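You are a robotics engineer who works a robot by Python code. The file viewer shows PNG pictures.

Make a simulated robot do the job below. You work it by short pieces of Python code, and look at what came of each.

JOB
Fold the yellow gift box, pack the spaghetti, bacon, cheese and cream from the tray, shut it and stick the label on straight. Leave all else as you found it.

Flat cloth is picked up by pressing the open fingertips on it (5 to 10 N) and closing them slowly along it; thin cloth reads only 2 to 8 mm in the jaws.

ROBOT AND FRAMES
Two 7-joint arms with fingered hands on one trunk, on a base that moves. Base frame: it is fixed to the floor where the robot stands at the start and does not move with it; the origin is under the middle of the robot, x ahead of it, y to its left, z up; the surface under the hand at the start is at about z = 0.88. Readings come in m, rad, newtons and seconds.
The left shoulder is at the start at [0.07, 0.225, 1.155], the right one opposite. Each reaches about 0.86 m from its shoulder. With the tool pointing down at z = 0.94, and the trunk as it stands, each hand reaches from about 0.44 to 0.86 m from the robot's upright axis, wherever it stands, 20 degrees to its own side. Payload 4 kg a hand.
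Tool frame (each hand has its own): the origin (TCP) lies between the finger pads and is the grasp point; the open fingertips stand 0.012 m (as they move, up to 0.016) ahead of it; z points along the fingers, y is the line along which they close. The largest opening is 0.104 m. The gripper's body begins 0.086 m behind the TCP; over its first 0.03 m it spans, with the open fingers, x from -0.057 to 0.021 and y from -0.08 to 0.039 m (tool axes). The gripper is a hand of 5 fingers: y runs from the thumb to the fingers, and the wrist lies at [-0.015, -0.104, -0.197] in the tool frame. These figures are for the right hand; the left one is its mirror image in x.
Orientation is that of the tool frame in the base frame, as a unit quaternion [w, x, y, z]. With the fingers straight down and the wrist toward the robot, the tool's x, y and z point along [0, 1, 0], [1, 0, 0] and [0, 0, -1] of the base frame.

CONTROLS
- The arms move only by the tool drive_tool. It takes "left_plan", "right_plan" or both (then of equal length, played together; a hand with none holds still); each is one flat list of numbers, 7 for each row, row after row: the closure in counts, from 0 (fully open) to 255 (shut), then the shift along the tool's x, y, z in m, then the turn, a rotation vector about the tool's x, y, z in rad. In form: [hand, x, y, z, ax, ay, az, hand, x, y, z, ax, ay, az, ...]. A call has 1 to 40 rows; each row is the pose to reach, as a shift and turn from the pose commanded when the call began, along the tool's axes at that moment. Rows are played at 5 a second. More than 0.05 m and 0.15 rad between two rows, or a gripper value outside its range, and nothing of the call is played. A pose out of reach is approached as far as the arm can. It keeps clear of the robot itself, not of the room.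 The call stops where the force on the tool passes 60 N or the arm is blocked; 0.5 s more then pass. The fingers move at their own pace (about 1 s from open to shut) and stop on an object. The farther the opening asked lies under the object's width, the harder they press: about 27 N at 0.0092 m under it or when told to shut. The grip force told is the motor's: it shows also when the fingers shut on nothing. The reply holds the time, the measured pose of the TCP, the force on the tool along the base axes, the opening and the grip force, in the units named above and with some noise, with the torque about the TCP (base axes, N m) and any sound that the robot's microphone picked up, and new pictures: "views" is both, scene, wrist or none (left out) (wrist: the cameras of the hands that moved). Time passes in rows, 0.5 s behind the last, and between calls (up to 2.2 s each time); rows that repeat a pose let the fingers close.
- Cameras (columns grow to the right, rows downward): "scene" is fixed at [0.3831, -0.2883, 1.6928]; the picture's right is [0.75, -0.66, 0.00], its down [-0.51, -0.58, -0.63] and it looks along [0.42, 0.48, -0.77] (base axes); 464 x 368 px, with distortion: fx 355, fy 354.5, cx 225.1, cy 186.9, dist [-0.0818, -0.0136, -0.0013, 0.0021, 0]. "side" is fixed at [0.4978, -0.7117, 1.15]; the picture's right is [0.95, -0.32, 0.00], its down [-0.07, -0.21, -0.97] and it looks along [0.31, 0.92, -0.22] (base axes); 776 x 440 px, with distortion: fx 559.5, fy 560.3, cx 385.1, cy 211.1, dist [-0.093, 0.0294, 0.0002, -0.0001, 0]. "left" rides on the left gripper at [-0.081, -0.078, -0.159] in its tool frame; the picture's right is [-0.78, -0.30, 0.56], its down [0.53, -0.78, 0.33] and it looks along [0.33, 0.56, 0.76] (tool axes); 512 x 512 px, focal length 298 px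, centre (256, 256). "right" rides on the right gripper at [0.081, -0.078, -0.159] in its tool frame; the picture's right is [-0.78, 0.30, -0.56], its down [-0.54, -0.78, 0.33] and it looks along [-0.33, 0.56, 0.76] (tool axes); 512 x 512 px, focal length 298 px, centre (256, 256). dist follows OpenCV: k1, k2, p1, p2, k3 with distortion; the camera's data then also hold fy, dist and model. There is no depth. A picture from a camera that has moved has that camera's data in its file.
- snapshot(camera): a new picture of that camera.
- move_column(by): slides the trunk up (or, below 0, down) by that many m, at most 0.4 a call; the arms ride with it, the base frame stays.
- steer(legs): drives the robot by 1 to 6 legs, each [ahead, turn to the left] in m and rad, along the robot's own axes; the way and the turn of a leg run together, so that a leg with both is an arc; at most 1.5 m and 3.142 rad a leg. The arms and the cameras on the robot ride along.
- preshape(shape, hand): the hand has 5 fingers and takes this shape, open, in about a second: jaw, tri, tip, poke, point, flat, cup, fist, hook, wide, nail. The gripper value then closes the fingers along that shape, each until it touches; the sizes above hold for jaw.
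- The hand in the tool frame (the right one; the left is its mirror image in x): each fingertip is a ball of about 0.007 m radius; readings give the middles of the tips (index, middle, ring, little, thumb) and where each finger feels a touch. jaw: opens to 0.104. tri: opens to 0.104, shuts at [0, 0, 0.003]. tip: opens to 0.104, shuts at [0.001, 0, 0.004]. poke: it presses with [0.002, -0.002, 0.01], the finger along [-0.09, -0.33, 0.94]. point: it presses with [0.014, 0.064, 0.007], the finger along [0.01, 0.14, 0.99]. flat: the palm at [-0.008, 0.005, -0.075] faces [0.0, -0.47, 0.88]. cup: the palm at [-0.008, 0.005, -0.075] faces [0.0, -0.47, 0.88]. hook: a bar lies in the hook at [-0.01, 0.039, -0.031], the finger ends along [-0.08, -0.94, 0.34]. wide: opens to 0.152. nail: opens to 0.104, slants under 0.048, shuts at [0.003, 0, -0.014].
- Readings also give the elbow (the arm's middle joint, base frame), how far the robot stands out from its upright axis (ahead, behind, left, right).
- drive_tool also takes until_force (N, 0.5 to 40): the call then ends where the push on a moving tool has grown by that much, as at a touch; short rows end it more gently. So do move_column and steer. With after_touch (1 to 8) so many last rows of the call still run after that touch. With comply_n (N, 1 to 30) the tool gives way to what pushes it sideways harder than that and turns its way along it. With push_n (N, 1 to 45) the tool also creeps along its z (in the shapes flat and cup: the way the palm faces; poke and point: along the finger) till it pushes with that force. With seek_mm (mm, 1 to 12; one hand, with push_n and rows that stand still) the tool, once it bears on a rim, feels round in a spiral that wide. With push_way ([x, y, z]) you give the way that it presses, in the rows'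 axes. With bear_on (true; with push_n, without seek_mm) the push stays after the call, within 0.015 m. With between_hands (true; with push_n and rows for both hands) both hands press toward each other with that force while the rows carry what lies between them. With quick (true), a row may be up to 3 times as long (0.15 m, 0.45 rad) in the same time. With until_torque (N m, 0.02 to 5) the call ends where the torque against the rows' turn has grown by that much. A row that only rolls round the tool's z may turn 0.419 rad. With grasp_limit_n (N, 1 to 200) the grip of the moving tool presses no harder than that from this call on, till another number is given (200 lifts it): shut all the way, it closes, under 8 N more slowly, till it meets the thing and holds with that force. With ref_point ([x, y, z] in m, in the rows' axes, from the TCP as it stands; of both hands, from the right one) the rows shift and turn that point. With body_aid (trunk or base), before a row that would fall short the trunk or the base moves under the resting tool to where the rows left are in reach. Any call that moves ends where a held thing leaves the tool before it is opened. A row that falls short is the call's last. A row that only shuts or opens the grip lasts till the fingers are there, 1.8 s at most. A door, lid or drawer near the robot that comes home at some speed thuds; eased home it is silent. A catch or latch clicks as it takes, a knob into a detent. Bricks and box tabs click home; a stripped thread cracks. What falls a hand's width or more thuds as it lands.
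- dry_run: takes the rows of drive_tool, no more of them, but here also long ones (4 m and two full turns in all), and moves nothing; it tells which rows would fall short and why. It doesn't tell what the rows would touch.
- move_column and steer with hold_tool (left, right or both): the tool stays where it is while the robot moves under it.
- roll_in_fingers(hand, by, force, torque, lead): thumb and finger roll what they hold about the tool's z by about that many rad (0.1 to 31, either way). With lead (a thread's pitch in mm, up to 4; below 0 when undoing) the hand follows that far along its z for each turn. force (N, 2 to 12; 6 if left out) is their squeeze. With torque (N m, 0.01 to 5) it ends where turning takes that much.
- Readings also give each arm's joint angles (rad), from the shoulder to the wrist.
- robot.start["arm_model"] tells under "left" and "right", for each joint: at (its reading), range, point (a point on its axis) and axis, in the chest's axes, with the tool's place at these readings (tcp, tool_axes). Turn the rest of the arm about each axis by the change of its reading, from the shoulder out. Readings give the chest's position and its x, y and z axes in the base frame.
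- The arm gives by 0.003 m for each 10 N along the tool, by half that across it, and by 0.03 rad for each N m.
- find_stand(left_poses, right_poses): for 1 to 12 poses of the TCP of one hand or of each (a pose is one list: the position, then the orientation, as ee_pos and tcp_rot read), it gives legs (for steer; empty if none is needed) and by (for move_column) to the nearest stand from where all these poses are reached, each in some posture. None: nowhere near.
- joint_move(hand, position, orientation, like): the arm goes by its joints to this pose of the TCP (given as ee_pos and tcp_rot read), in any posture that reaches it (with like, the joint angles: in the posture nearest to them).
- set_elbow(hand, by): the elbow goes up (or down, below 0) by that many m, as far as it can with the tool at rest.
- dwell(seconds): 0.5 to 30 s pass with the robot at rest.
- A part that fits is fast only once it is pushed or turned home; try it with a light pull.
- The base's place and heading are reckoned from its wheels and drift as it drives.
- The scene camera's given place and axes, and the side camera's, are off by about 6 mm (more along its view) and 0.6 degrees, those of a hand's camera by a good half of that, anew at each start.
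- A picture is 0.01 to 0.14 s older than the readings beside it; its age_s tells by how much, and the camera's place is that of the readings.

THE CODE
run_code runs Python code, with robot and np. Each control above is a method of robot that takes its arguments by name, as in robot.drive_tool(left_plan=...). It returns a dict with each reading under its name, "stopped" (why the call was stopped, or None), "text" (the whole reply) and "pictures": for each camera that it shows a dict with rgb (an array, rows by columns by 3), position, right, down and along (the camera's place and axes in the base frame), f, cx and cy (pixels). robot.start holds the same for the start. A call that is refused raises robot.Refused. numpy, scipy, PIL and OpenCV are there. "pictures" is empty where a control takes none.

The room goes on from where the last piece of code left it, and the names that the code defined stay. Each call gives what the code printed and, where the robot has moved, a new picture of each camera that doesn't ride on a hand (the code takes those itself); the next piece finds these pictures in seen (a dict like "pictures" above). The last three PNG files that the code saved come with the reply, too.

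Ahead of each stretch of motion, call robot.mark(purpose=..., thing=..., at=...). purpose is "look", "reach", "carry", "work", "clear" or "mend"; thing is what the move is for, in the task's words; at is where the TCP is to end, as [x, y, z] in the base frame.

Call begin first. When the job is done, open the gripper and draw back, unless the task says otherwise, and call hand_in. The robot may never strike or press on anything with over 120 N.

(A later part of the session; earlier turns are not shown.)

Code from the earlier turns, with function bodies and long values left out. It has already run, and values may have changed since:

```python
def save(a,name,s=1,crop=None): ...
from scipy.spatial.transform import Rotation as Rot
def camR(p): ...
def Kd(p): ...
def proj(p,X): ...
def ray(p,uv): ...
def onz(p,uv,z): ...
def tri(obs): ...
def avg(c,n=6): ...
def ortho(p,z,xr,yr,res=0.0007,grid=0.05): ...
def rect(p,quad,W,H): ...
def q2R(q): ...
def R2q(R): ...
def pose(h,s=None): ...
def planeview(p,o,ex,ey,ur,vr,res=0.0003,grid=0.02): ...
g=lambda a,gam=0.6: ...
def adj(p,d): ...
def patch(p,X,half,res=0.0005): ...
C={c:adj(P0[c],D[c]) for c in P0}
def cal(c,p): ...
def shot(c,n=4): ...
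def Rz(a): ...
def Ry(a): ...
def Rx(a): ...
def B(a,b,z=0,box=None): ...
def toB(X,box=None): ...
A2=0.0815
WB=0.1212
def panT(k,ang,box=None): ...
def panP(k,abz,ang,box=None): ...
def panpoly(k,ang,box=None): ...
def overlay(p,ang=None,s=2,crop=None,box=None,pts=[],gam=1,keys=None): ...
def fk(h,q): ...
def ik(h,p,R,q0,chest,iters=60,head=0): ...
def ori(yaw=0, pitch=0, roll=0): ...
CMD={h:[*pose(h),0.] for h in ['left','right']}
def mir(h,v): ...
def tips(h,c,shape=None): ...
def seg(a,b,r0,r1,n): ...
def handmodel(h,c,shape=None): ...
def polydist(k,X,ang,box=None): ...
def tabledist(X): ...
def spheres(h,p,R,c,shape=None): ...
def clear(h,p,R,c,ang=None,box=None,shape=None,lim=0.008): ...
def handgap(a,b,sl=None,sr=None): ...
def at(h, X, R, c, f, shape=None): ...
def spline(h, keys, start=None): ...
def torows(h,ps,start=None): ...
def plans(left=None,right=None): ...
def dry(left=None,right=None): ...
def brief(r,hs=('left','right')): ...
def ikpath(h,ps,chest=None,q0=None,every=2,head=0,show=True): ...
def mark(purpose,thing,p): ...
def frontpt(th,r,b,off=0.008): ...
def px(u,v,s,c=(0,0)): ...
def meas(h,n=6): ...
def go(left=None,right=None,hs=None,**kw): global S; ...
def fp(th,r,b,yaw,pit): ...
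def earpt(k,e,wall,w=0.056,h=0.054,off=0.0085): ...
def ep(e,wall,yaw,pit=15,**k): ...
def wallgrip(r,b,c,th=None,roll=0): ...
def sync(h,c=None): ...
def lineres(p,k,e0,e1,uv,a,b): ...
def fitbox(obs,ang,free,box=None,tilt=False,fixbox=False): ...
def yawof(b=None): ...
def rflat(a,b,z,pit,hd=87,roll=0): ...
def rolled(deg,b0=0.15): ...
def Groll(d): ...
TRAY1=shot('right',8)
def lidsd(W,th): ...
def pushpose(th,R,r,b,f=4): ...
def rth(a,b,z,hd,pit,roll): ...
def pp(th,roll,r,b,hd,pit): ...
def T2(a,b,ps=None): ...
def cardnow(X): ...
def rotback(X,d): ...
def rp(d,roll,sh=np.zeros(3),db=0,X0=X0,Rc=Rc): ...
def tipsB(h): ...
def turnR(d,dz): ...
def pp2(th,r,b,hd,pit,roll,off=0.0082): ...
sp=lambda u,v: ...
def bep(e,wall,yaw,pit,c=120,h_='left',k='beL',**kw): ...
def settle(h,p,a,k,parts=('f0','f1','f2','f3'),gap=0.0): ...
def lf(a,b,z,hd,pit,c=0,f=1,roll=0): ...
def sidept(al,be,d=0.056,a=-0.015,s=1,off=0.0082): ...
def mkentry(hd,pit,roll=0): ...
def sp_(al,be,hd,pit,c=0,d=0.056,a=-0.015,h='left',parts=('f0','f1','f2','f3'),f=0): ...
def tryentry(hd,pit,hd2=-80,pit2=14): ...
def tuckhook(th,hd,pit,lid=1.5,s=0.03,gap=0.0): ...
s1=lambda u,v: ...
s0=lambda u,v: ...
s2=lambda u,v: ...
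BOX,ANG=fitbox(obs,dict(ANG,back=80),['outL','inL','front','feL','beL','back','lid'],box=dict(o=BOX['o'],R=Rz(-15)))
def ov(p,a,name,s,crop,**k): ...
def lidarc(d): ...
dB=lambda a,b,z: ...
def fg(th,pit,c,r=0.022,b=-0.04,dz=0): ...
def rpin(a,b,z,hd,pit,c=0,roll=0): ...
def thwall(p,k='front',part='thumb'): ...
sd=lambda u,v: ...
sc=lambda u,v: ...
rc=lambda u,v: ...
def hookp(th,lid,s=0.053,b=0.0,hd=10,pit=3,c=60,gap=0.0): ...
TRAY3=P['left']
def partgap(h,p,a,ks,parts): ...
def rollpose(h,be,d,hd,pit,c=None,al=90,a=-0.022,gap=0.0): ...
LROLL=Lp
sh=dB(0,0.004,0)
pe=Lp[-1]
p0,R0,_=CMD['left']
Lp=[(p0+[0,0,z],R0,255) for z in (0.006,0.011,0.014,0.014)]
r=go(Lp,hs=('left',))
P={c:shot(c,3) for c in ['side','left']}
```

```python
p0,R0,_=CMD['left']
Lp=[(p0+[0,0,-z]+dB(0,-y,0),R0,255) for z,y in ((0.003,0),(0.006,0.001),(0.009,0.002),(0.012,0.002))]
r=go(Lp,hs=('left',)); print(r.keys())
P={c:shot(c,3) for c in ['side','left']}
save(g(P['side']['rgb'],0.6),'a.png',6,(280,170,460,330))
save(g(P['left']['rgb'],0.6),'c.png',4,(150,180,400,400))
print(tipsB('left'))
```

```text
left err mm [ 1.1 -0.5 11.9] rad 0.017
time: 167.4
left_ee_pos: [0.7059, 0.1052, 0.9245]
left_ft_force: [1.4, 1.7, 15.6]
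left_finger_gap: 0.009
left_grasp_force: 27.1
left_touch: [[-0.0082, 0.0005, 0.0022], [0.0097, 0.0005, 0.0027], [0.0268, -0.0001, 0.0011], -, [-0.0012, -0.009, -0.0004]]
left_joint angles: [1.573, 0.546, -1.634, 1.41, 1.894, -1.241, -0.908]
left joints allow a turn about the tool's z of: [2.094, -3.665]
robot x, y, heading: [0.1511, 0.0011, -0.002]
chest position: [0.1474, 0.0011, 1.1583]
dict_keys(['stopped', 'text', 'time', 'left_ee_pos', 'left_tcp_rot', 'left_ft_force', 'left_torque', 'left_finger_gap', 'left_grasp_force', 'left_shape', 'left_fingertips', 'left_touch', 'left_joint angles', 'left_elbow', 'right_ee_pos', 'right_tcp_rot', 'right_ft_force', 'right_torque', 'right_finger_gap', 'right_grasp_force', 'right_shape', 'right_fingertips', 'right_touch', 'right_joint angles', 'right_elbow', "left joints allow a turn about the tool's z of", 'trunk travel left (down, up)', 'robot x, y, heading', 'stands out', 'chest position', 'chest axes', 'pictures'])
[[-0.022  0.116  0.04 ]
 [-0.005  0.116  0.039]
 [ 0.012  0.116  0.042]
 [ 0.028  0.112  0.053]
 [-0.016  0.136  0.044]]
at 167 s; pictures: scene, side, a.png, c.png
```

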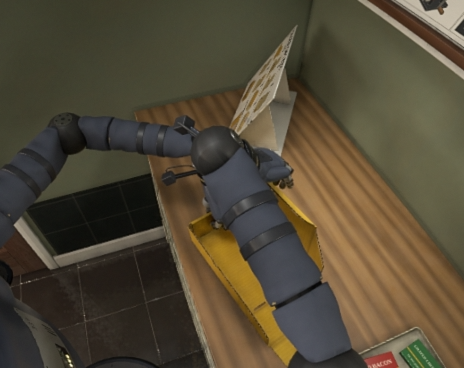

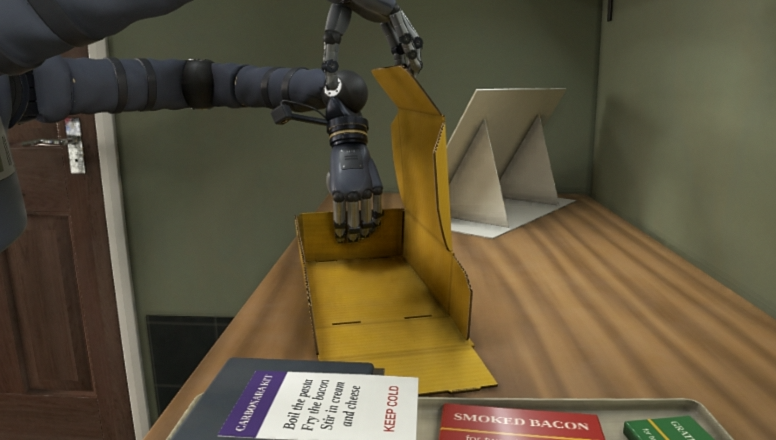

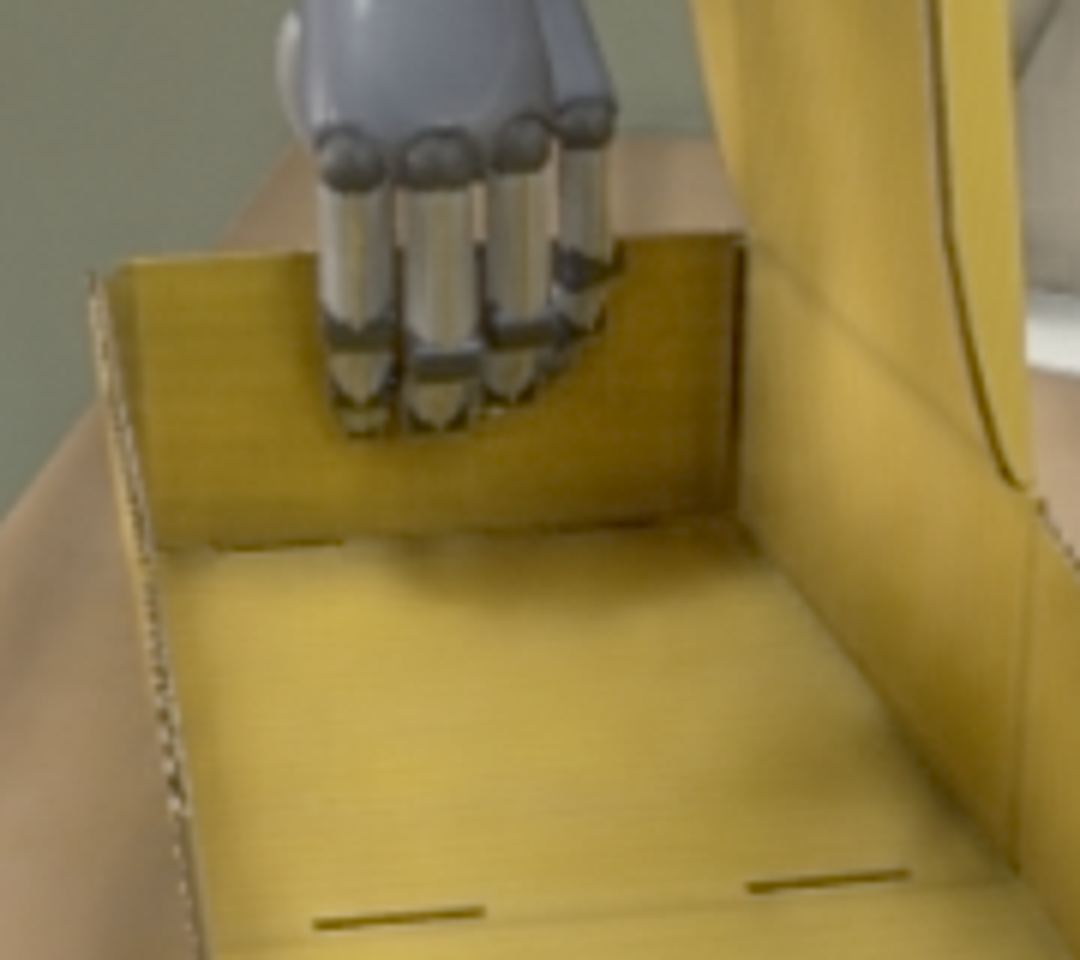

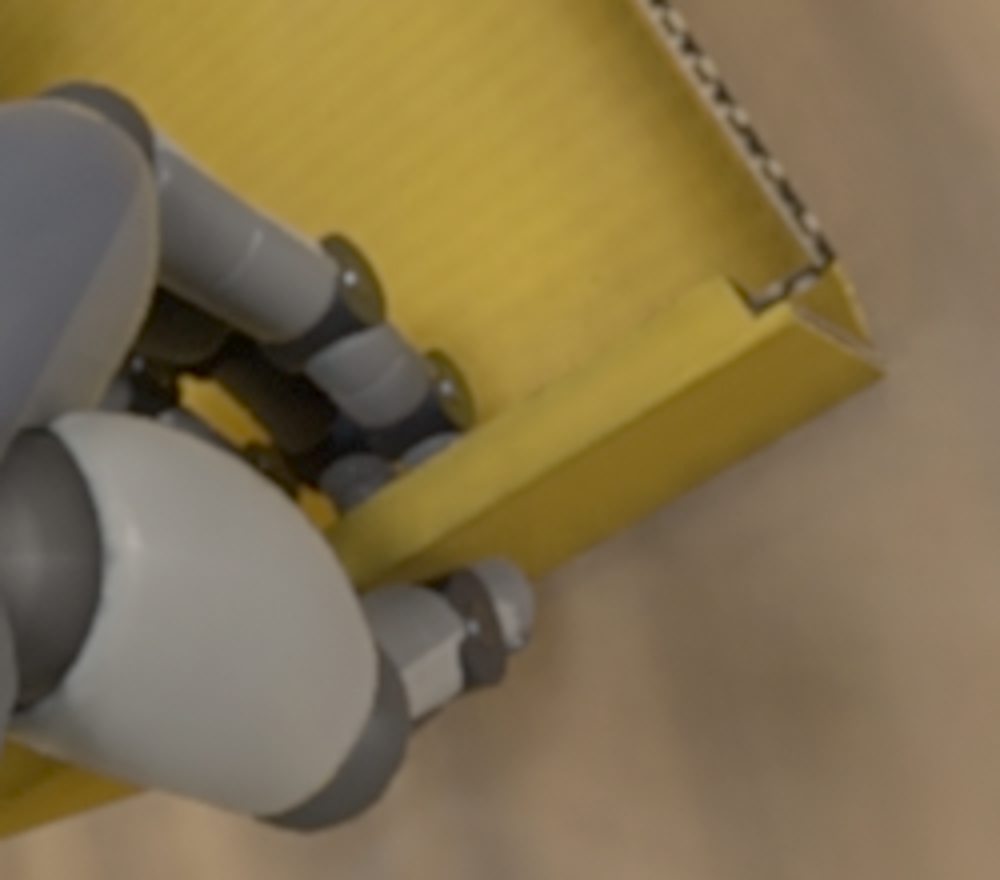

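```python
ps,pl_=shot('side',12),shot('left',6)
sd=lambda u,v:px(u,v,6,(280,170)); lc=lambda u,v:px(u,v,4,(150,180))
obs=[(ps,'base',(-0.043,-0.1187),sd(398,917)),(ps,'base',(0.043,-0.1187),sd(828,881)),(ps,'base',(-0.043,0.1187),sd(280,546)),(ps,'base',(0.043,0.1187),sd(595,526)),
(ps,'front',(-0.1585,0.1212),sd(92,272)),(ps,'back',(0.1585,-0.1212),sd(1034,497)),
(pl_,'front',(-0.1585,0.1212),lc(830,262)),(pl_,'outL',(-0.082,0.2028,-0.001),lc(792,300)),(pl_,'outL',(-0.082,0.1248,-0.001),lc(885,373)),(pl_,'strL',(-0.079,0.21,-0.001),lc(727,279)),(ps,'strL',(-0.079,0.21,-0.001),sd(130,263)),(ps,'strL',(0.079,0.21,-0.001),sd(735,235))]
bx,an=fitbox(obs,dict(ANG,strL=80,inL=100),['front','back','outL','strL'])
an['inL']=182-an['strL']
ov(ps,an,'a.png',9,(285,195,415,275),gam=0.6,box=bx)
save(g(ps['rgb'],0.6),'b.png',9,(285,195,415,275))
ov(pl_,an,'c.png',5,(200,200,400,350),gam=0.6,box=bx)
```

```text
o [0.7034, -0.0141, 0.882] zyx [-7.44, 0.0, 0.0] {'front': 84.2, 'back': 88.3, 'outL': 91.3, 'strL': 53.9} res [0.4, 0.6, 0.4, 0.4, 0.6, 0.5, 1.9, 0.4, 0.7, 0.2, 0.1, 1.9, -0.2, -0.8, -0.3, 2.1, 2.6, 0.8, 0.1, -2.3, 0.4, -2.0, 0.8, -2.3]
at 167 s; pictures: a.png, b.png, c.png
```

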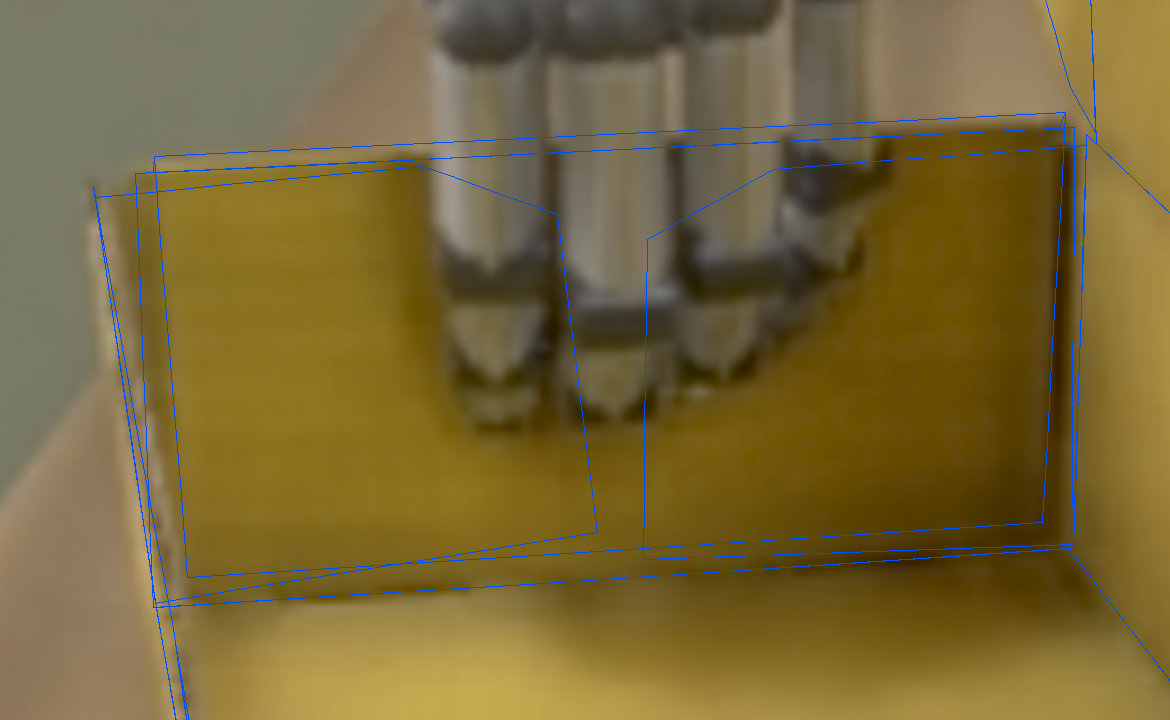

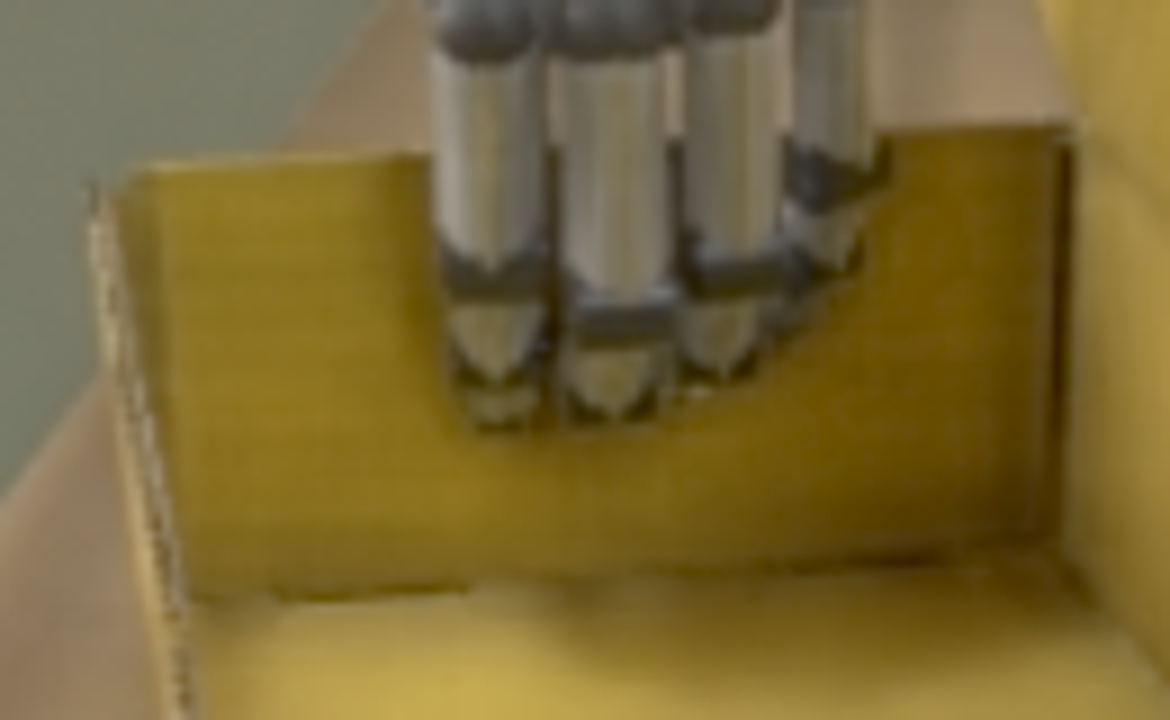

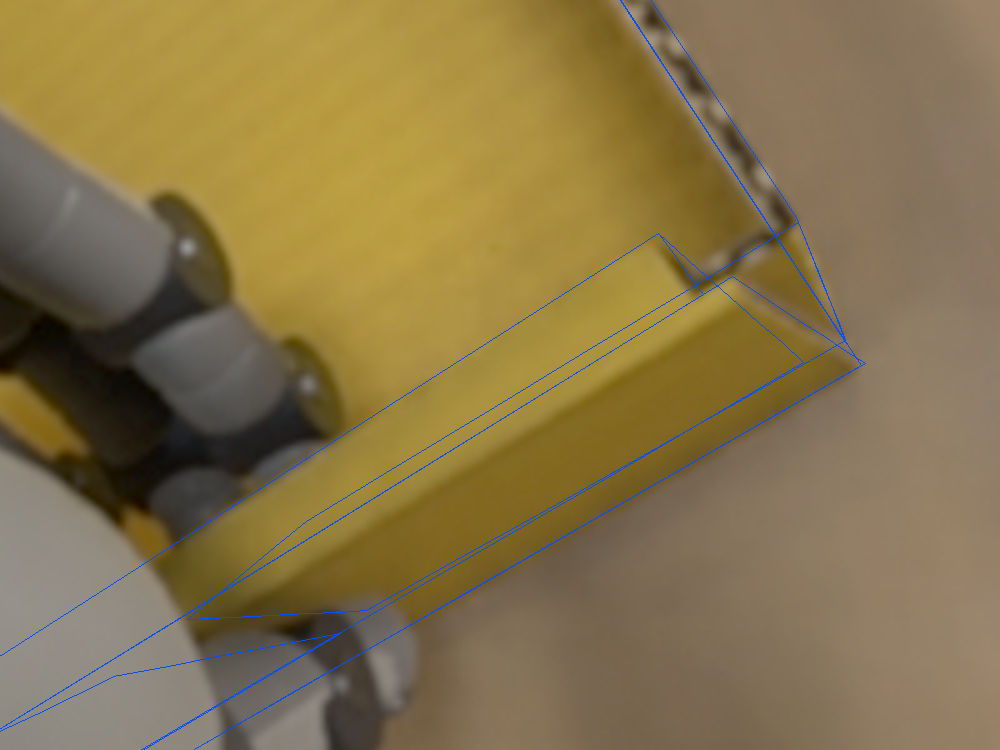

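```python
BOX=bx; YB=float(Rot.from_matrix(BOX['R']).as_euler('ZYX',degrees=True)[0]); ANG.update(front=84,back=88,outL=91,strL=80,inL=101)
p0,R0,_=CMD['left']
Lp=[(p0+[0,0,-z],R0,255) for z in (0.003,0.006,0.009,0.012)]
r=go(Lp,hs=('left',))
ps2=shot('side',8)
save(np.vstack([g(ps['rgb'],0.6)[195:275,285:415],g(ps2['rgb'],0.6)[195:275,285:415]]),'b.png',7)
print(tipsB('left'))
```

```text
left err mm [-1.3 -1.7 15.5] rad 0.016
time: 168.5
left_ee_pos: [0.7035, 0.104, 0.9161]
left_ft_force: [-2.9, 2.7, 25.7]
left_finger_gap: 0.0094
left_grasp_force: 27.3
left_touch: [[-0.0038, -0.0013, 0.0016], [0.0122, 0.0005, 0.0029], [0.0267, -0.0017, 0.0], -, [-0.0002, -0.0109, 0.0011]]
left_joint angles: [1.557, 0.545, -1.632, 1.407, 1.883, -1.23, -0.913]
left joints allow a turn about the tool's z of: [2.094, -3.665]
robot x, y, heading: [0.1511, 0.0011, -0.002]
chest position: [0.1437, 0.0001, 1.1585]
heard: click, click
[[-0.019  0.114  0.032]
 [-0.004  0.113  0.033]
 [ 0.012  0.113  0.034]
 [ 0.027  0.107  0.045]
 [-0.015  0.132  0.036]]
at 169 s; pictures: scene, side, b.png
```

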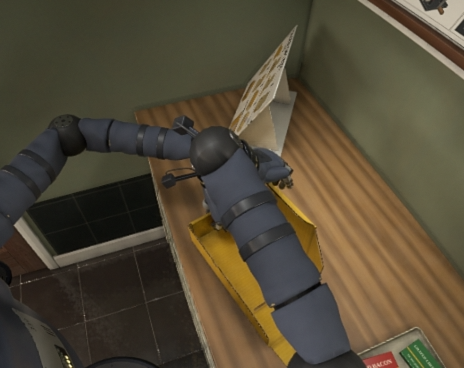

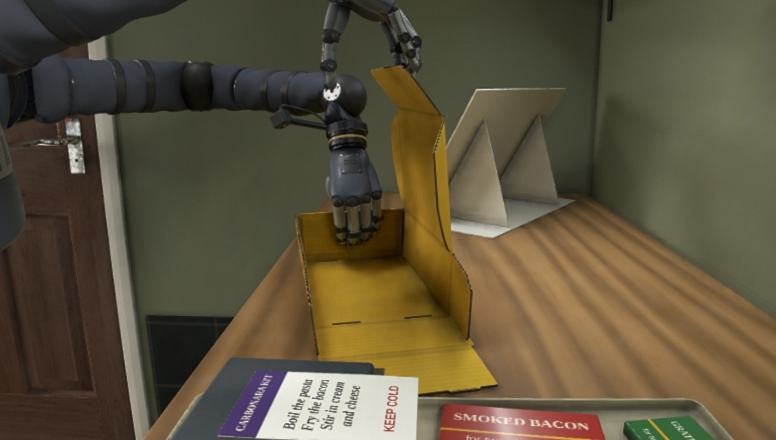

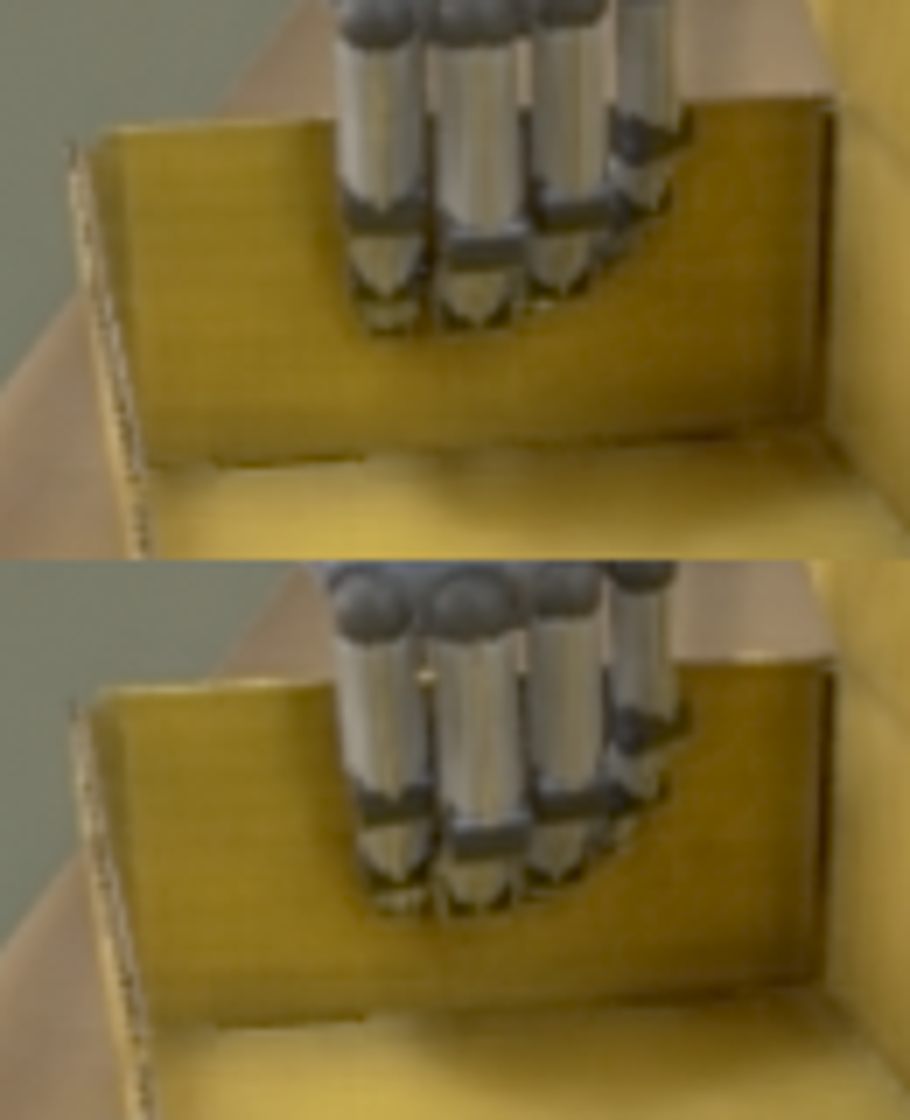

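```python
ANG.update(strL=90,inL=90,outL=90,front=85)
P={c:shot(c,6) for c in ['scene','side','left','right']}
save(g(P['right']['rgb'],0.7),'a.png',5,(280,350,460,512))
save(g(TRAY3['rgb'],0.7),'b.png',6,(130,0,340,140))
save(g(P['side']['rgb'],0.7),'c.png',2.5,(120,330,700,440))
print(list(C.keys()) if isinstance(C,dict) else type(C))
```

```text
['scene', 'side', 'left', 'right']
at 169 s; pictures: a.png, b.png, c.png
```

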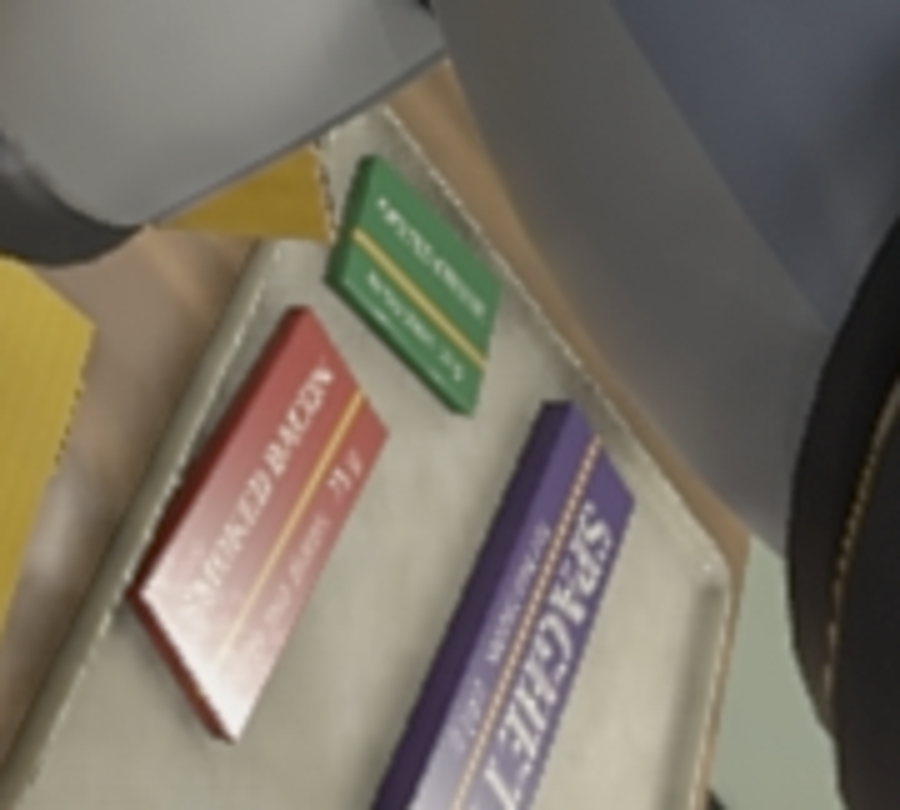

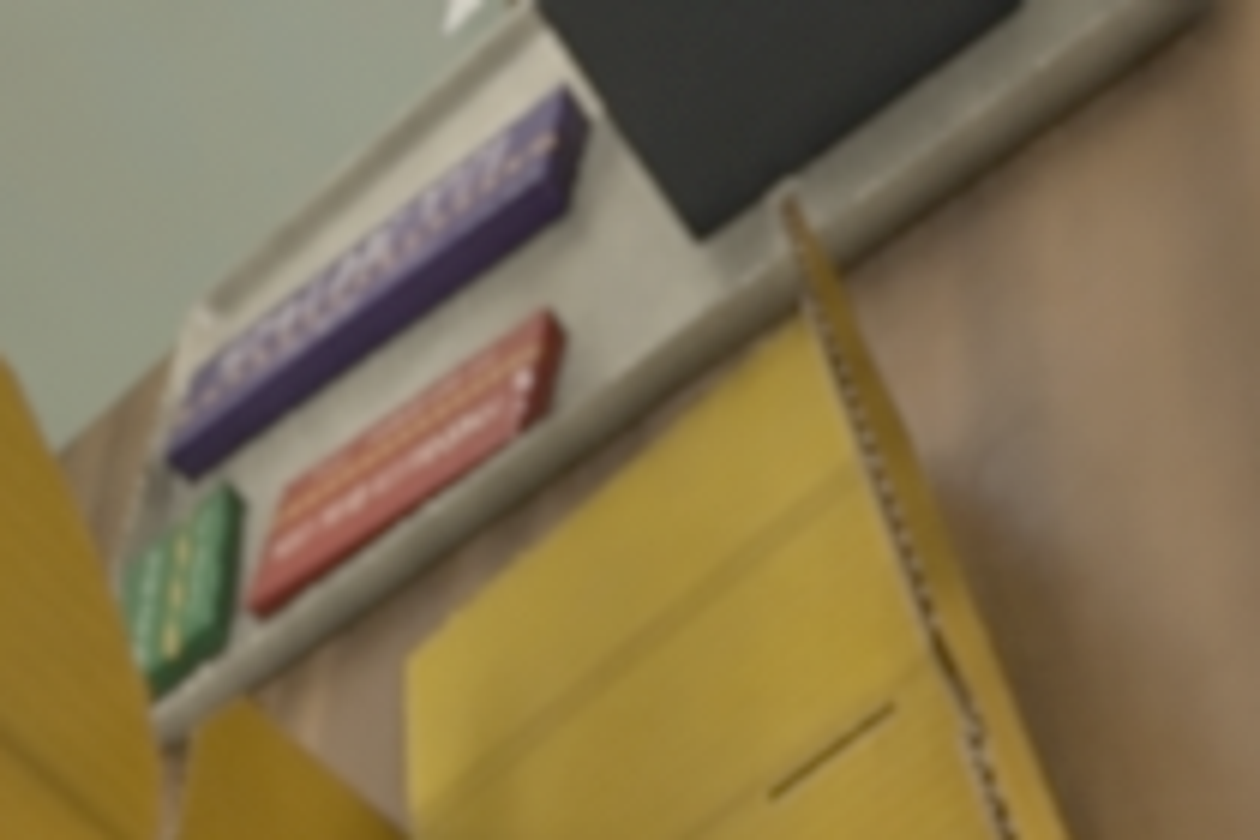

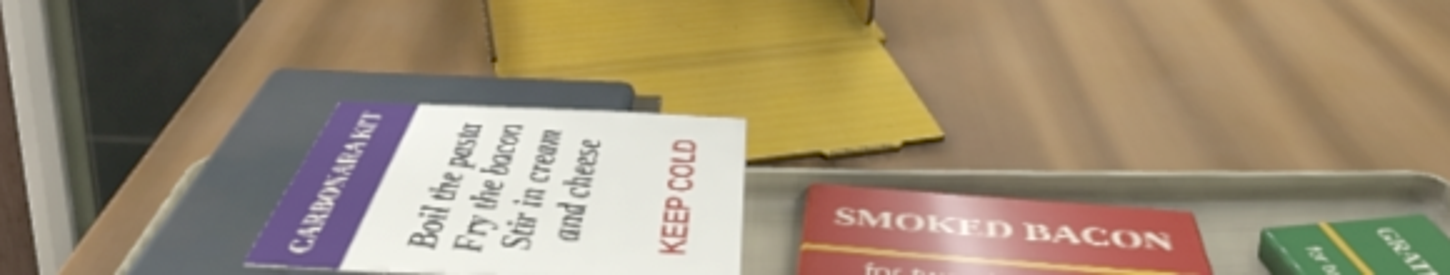

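```python
pr,ps,pl3=P['right'],P['side'],TRAY3
ra=lambda u,v:px(u,v,5,(280,350)); lb=lambda u,v:px(u,v,6,(130,0)); sc_=lambda u,v:px(u,v,2.5,(120,330))
T={}
T['bac_nl']=tri([(pr,ra(139,594)),(pl3,lb(521,432)),(ps,sc_(810,185))])
T['bac_fl']=tri([(pr,ra(303,308)),(pl3,lb(250,605)),(ps,sc_(1195,212))])
T['bac_fr']=tri([(pr,ra(388,432)),(pl3,lb(285,487))])
T['bac_nr']=tri([(pr,ra(236,738)),(pl3,lb(548,310))])
T['che_nl']=tri([(pr,ra(337,275)),(ps,sc_(1263,229))])
T['che_fl']=tri([(pr,ra(376,157)),(ps,sc_(1423,214))])
T['che_nr']=tri([(pr,ra(474,411)),(pl3,lb(222,482))])
T['spa_fl']=tri([(pr,ra(570,403)),(pl3,lb(166,457))])
T['spa_fr']=tri([(pr,ra(634,497)),(pl3,lb(195,375))])
T['tray_fr']=tri([(pr,ra(725,575)),(pl3,lb(195,312))])
for k,v in T.items(): print(k,np.round(v[0],4),v[1],np.round(toB(v[0]),3))
print('spa near',onz(pl3,lb(565,86),0.91),onz(pl3,lb(553,170),0.91))
print('disp',onz(pl3,lb(700,240),0.885),onz(pl3,lb(1020,5),0.885))
for uv in ((760,168),(1420,172)): print([np.round(onz(ps,sc_(*uv),z),3) for z in (0.895,0.90)])
for uv in ((300,655),(900,255),(1200,25)): print(np.round(onz(pl3,lb(*uv),0.881),3))
for uv in ((200,700),(700,315),(1130,20)): print([np.round(onz(pl3,lb(*uv),z),3) for z in (0.895,0.90)])
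for uv in ((275,70),(632,82),(662,97),(340,102),(745,120),(745,270),(245,265)): print(np.round(onz(ps,sc_(*uv),0.96),3),np.round(toB(onz(ps,sc_(*uv),0.96)),3))
```

```text
bac_nl [ 0.6734 -0.3372  0.8963] [array([0.1, 1.9]), array([-0.5,  1.3]), array([ 0.3, -0.6])] [ 0.012 -0.324  0.014]
bac_fl [ 0.7811 -0.3955  0.8961] [array([1.2, 1.1]), array([-0.3,  1.5]), array([-1.8,  0.1])] [ 0.126 -0.368  0.014]
bac_fr [ 0.7543 -0.4386  0.9002] [array([-0.1,  1.2]), array([-0.7,  0.7])] [ 0.105 -0.414  0.018]
bac_nr [ 0.6495 -0.3845  0.8978] [array([-0.2,  1.3]), array([-0.7,  0.7])] [-0.005 -0.374  0.016]
che_nl [ 0.7996 -0.4092  0.8943] [array([-0.3,  0.2]), array([ 0.7, -0.5])] [ 0.147 -0.379  0.012]
che_fl [ 0.8515 -0.4235  0.8952] [array([ 0.1, -0.1]), array([-0.3,  0.2])] [ 0.2   -0.387  0.013]
che_nr [ 0.7778 -0.484   0.9014] [array([-0. ,  0.7]), array([-0.4,  0.4])] [ 0.135 -0.456  0.019]
spa_fl [ 0.7989 -0.5379  0.9048] [array([-0.,  1.]), array([-0.6,  0.5])] [ 0.163 -0.507  0.023]
spa_fr [ 0.779  -0.5823  0.9038] [array([-0. ,  1.2]), array([-0.6,  0.6])] [ 0.149 -0.554  0.022]
tray_fr [ 0.7731 -0.6505  0.9007] [array([0. , 0.2]), array([-0.1,  0.1])] [ 0.152 -0.622  0.019]
spa near [ 0.60758375 -0.46755829  0.91      ] [ 0.6242832  -0.42409535  0.91      ]
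disp [ 0.60164327 -0.37358765  0.885     ] [ 0.50586174 -0.33140879  0.885     ]
[array([ 0.662, -0.321,  0.895]), array([ 0.659, -0.328,  0.9  ])]
[array([ 0.871, -0.404,  0.895]), array([ 0.864, -0.41 ,  0.9  ])]
[ 0.775 -0.382  0.881]
[ 0.565 -0.286  0.881]
[ 0.486 -0.262  0.881]
[array([ 0.808, -0.378,  0.895]), array([ 0.804, -0.364,  0.9  ])]
[array([ 0.613, -0.312,  0.895]), array([ 0.613, -0.3  ,  0.9  ])]
[array([ 0.5  , -0.259,  0.895]), array([ 0.503, -0.248,  0.9  ])]
[ 0.506 -0.324  0.96 ] [-0.156 -0.333  0.078]
[ 0.603 -0.365  0.96 ] [-0.054 -0.361  0.078]
[ 0.609 -0.376  0.96 ] [-0.047 -0.371  0.078]
[ 0.522 -0.35   0.96 ] [-0.136 -0.356  0.078]
[ 0.626 -0.395  0.96 ] [-0.027 -0.388  0.078]
[ 0.601 -0.457  0.96 ] [-0.044 -0.453  0.078]
[ 0.493 -0.42   0.96 ] [-0.156 -0.429  0.078]
at 169 s; pictures: none, as the robot has not moved
```

```python
U=np.array([0.924,-0.383,0]);V=np.array([0.383,0.924,0]); Z=np.array([0,0,1.]); TF=np.stack([U,V,Z],1)
def boxd(W,lo,hi): Q=W@TF; return np.linalg.norm(np.maximum(0,np.maximum(lo-Q,Q-hi)),axis=-1)
OBS={'disp':(np.array([0.58,-0.215,0.88]),np.array([0.708,-0.10,0.962])),'label':(np.array([0.70,-0.195,0.957]),np.array([0.733,-0.12,0.963])),'tray':(np.array([0.55,-0.31,0.88]),np.array([0.97,-0.04,0.905]))}
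def env(h,p,shape=None,lim=0.02):
    W,r,nm=spheres(h,*p,shape); out=[]
    for k,(lo,hi) in OBS.items():
        d=boxd(W,lo,hi)-r; i=d.argmin()
        if d[i]<lim: out.append('%s-%s %.0f'%(k,nm[i],d[i]*1000))
    return out
def pushang(h,p,k,a,shape,e0,emax=170):
    W,r,nm=spheres(h,*p,shape)
    for e in np.arange(e0,emax,1.5):
        aa=dict(a,**{k:e}); d=polydist(k,W,aa)-r
        if d.min()>=0: break
    i=d.argmin(); R,t=panT(k,aa); Q=(W[i]-t)@R
    return e,(str(nm[i]),round(abs(Q[1])-WB,3),round(abs(Q[0])-A2,3)) if e>e0 else None
def rf(a,b,z,hd,pit,f=0,roll=0): return at('right',B(a,b,z),ori(YB+hd,pit,roll),0,f,'flat')
A0=dict(ANG,back=86,lid=2,tuck=18,feR=0,beR=0,dfR=29)
def simears(ps,a0=A0,show=True):
    a=dict(a0); mx={'feR':0,'beR':0}
    for i,p in enumerate(ps):
        o=[]
        for k in mx:
            rest=min(a[k],0.5*mx[k]+5)
            # relax from the present angle towards rest
            e=a[k]
            W,r,nm=spheres('right',*p,'flat')
            while e-1.5>=rest and (polydist(k,W,dict(a,**{k:e-1.5}))-r).min()>=0: e-=1.5
            e,inf=pushang('right',p,k,a,'flat',e); a[k]=e; mx[k]=max(mx[k],e); o.append((round(e),inf))
        cl=[c for c in clear('right',*p,a,shape='flat',lim=0.008) if not c.startswith(('feR','beR'))]
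        if show: print(i,np.round(toB(p[0]+p[1]@tips('right',0,'flat')[0]),3),o,cl,env('right',p,'flat'))
    return a
V0=rf(0.11,-0.235,0.17,85,10)
K1=[(4,rf(0.103,-0.20,0.055,90,14)),(2,rf(0.098,-0.168,0.045,90,15)),(3,rf(0.06,-0.16,0.045,88,15)),(3,rf(0.015,-0.135,0.045,80,15)),(3,rf(0.0,-0.075,0.048,72,13)),
    (4,rf(-0.04,-0.20,0.075,84,9))]
R1=spline('right',K1,V0); a1=simears(R1)
```

```text
0 [ 0.109 -0.231  0.146] [(0, None), (0, None)] [] []
1 [ 0.107 -0.223  0.11 ] [(0, None), (0, None)] [] []
2 [ 0.105 -0.212  0.075] [(0, None), (0, None)] [] []
3 [ 0.103 -0.2    0.055] [(0, None), (0, None)] [] []
4 [ 0.1   -0.183  0.048] [(0, None), (0, None)] [] []
5 [ 0.098 -0.168  0.045] [(0, None), (0, None)] [] []
6 [ 0.091 -0.164  0.045] [(0, None), (3, ('f0', np.float64(0.042), np.float64(0.046)))] [] []
7 [ 0.076 -0.162  0.045] [(0, None), (24, ('f0', np.float64(0.041), np.float64(0.044)))] [] []
8 [ 0.06  -0.16   0.045] [(0, None), (44, ('f0', np.float64(0.045), np.float64(0.043)))] [] []
9 [ 0.044 -0.154  0.045] [(0, None), (60, ('f0', np.float64(0.052), np.float64(0.042)))] [] []
10 [ 0.027 -0.146  0.045] [(0, None), (76, ('f1', np.float64(0.039), np.float64(0.041)))] [] []
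11 [ 0.015 -0.135  0.045] [(0, None), (92, ('f1', np.float64(0.047), np.float64(0.04)))] [] []
12 [ 0.01  -0.114  0.045] [(0, None), (112, ('f1', np.float64(0.053), np.float64(0.04)))] [] []
13 [ 0.006 -0.087  0.046] [(0, None), (132, ('f1', np.float64(0.067), np.float64(0.04)))] [] []
14 [ 0.    -0.075  0.048] [(0, None), (135, ('f1', np.float64(0.079), np.float64(0.042)))] [] []
15 [-0.01  -0.091  0.053] [(0, None), (122, None)] [] []
16 [-0.022 -0.128  0.061] [(0, None), (93, None)] [] []
17 [-0.033 -0.17   0.069] [(0, None), (74, None)] [] []
18 [-0.04  -0.2    0.075] [(0, None), (74, None)] [] []
at 169 s; pictures: none, as the robot has not moved
```

```python
K1=[(4,rf(0.103,-0.20,0.055,90,14)),(2,rf(0.098,-0.168,0.045,90,15)),(3,rf(0.058,-0.16,0.045,88,15)),(2,rf(0.018,-0.135,0.045,82,15)),(3,rf(0.017,-0.072,0.047,72,13)),
    (3,rf(-0.035,-0.135,0.075,80,9)),(3,rf(-0.125,-0.15,0.098,90,6)),(3,rf(-0.166,-0.15,0.055,92,6)),(3,rf(-0.115,-0.148,0.047,95,7)),(3,rf(-0.066,-0.125,0.047,102,8)),(3,rf(-0.060,-0.082,0.05,113,8)),
    (4,rf(-0.02,-0.21,0.058,100,12))]
R1=spline('right',K1,V0); a1=simears(R1); print(len(R1),torows('right',R1,V0)[1])
q=ikpath('right',[V0]+R1,every=4)
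pT,RT,_=CMD['right']
K0=[(3,(pT+dB(0.022,-0.005,0.022),RT,60)),(4,(B(0.07,-0.12,0.335),ori(YB+38,5),30)),(4,(B(0.09,-0.27,0.27),ori(YB+68,8),0)),(3,V0)]
R0_=spline('right',K0)
for i,p in enumerate(R0_): print(i,np.round(toB(p[0]),3),clear('right',*p,A0,lim=0.015),clear('right',*p,A0,shape='flat',lim=0.015) if i==len(R0_)-1 else '')
print(torows('right',R0_)[1])
```

```text
0 [ 0.109 -0.231  0.146] [(0, None), (0, None)] [] []
1 [ 0.107 -0.223  0.11 ] [(0, None), (0, None)] [] []
2 [ 0.105 -0.212  0.075] [(0, None), (0, None)] [] []
3 [ 0.103 -0.2    0.055] [(0, None), (0, None)] [] []
4 [ 0.1   -0.183  0.048] [(0, None), (0, None)] [] []
5 [ 0.098 -0.168  0.045] [(0, None), (0, None)] [] []
6 [ 0.091 -0.164  0.045] [(0, None), (3, ('f0', np.float64(0.042), np.float64(0.046)))] [] []
7 [ 0.075 -0.163  0.045] [(0, None), (24, ('f0', np.float64(0.042), np.float64(0.044)))] [] []
8 [ 0.058 -0.16   0.045] [(0, None), (45, ('f0', np.float64(0.046), np.float64(0.043)))] [] []
9 [ 0.034 -0.15   0.045] [(0, None), (69, ('f1', np.float64(0.034), np.float64(0.041)))] [] []
10 [ 0.018 -0.135  0.045] [(0, None), (93, ('f1', np.float64(0.044), np.float64(0.04)))] [] []
11 [ 0.018 -0.111  0.045] [(0, None), (120, ('f1', np.float64(0.047), np.float64(0.04)))] [] []
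12 [ 0.019 -0.084  0.046] [(0, None), (146, ('f2', np.float64(0.033), np.float64(0.038)))] ['back-f3 4'] []
13 [ 0.017 -0.072  0.047] [(0, None), (152, ('f2', np.float64(0.043), np.float64(0.039)))] ['back-f3 7'] []
14 [ 0.007 -0.087  0.053] [(0, None), (132, None)] [] []
15 [-0.012 -0.116  0.064] [(0, None), (105, None)] [] []
16 [-0.035 -0.135  0.075] [(0, None), (81, None)] [] []
17 [-0.065 -0.141  0.085] [(0, None), (81, None)] [] []
18 [-0.099 -0.146  0.094] [(0, None), (81, None)] [] []
19 [-0.125 -0.15   0.098] [(0, None), (81, None)] [] []
20 [-0.143 -0.151  0.088] [(0, None), (81, None)] [] []
21 [-0.159 -0.15   0.068] [(2, ('f3', np.float64(0.05), np.float64(0.075))), (81, None)] [] []
22 [-0.166 -0.15   0.055] [(2, None), (81, None)] [] []
23 [-0.157 -0.15   0.051] [(3, ('f3', np.float64(0.057), np.float64(0.068))), (81, None)] [] []
24 [-0.136 -0.149  0.048] [(4, ('f2', np.float64(0.063), np.float64(0.069))), (81, None)] [] []
25 [-0.115 -0.148  0.047] [(6, ('f1', np.float64(0.06), np.float64(0.073))), (81, None)] [] []
26 [-0.096 -0.143  0.047] [(80, ('f1', np.float64(0.01), np.float64(0.043))), (81, None)] ['front-f1 5'] []
27 [-0.078 -0.135  0.047] [(108, ('f1', np.float64(0.024), np.float64(0.042))), (81, None)] ['front-f0 7'] []
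28 [-0.066 -0.125  0.047] [(118, ('f1', np.float64(0.038), np.float64(0.041))), (84, ('f3', np.float64(0.085), np.float64(0.046)))] [] []
29 [-0.062 -0.11   0.048] [(134, ('f0', np.float64(0.025), np.float64(0.046))), (102, ('f3', np.float64(0.079), np.float64(0.047)))] [] []
30 [-0.061 -0.091  0.049] [(153, ('f0', np.float64(0.038), np.float64(0.047))), (116, ('f3', np.float64(0.084), np.float64(0.048)))] [] []
31 [-0.06  -0.082  0.05 ] [(158, ('f0', np.float64(0.046), np.float64(0.048))), (120, ('f3', np.float64(0.085), np.float64(0.056)))] [] []
32 [-0.054 -0.098  0.051] [(138, None), (116, None)] [] []
33 [-0.042 -0.137  0.054] [(99, None), (88, None)] [] []
34 [-0.029 -0.18   0.056] [(84, None), (81, None)] [] []
35 [-0.02  -0.21   0.058] [(84, None), (81, None)] [] []
36 [0.04523151 0.08137387]
0 [ 1.45  0.81 -1.14  0.8   2.08 -1.58 -1.32] e0 a0 elb [ 0.45 -0.45  1.14]
4 [ 1.22  0.69 -1.05  0.68  2.07 -1.51 -1.56] e0 a0 elb [ 0.47 -0.42  1.08]
8 [ 1.08  0.77 -0.98  1.    2.05 -1.36 -1.4 ] e0 a0 elb [ 0.44 -0.44  1.05]
12 [ 0.9   0.99 -0.98  1.62  1.91 -0.96 -0.94] e0 a0 elb [ 0.37 -0.49  1.05]
16 [ 0.93  1.09 -0.98  1.79  1.82 -0.98 -0.74] e0 a0 elb [ 0.35 -0.51  1.07]
20 [ 0.92  1.3  -0.91  2.03  1.99 -1.14 -0.87] e0 a0 elb [ 0.3  -0.54  1.11]
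24 [ 0.79  1.34 -0.94  2.09  1.97 -1.03 -0.98] e0 a0 elb [ 0.29 -0.54  1.1 ]
28 [ 0.9   1.03 -0.92  1.69  1.95 -1.29 -1.13] e0 a0 elb [ 0.37 -0.5   1.05]
32 [ 1.06  0.73 -0.99  1.41  1.92 -1.49 -1.29] e0 a0 elb [ 0.44 -0.43  1.04]
36 [ 0.96  0.97 -0.86  1.29  2.05 -1.51 -1.42] e0 a0 elb [ 0.38 -0.49  1.05]
0 [ 0.015 -0.001  0.282] ['tuck-f2 -4'] 
1 [ 0.024 -0.002  0.29 ] ['tuck-f1 -8'] 
2 [ 0.032 -0.005  0.299] ['tuck-f0 -5'] 
3 [ 0.041 -0.019  0.309] ['tuck-f0 6'] 
4 [ 0.052 -0.048  0.321] [] 
5 [ 0.063 -0.084  0.331] [] 
6 [ 0.07  -0.12   0.335] [] 
7 [ 0.075 -0.157  0.329] [] 
8 [ 0.081 -0.199  0.315] [] 
9 [ 0.086 -0.239  0.294] [] 
10 [ 0.09 -0.27  0.27] [] 
11 [ 0.097 -0.294  0.227] [] 
12 [ 0.106 -0.314  0.17 ] [] 
13 [ 0.112 -0.324  0.132] [] []
[0.06109834 0.16457507]
at 169 s; pictures: none, as the robot has not moved
```

```python
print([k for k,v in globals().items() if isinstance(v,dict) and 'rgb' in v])
save(g(C['right']['rgb'],0.7),'a.png',2)
save(g(C['side']['rgb'],0.7),'b.png',1.6)
save(g(TRAY1['rgb'],0.7),'c.png',2)
```

```text
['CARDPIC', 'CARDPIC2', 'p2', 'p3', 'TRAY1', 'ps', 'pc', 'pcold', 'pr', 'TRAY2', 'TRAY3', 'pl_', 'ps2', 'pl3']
at 169 s; pictures: a.png, b.png, c.png
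```

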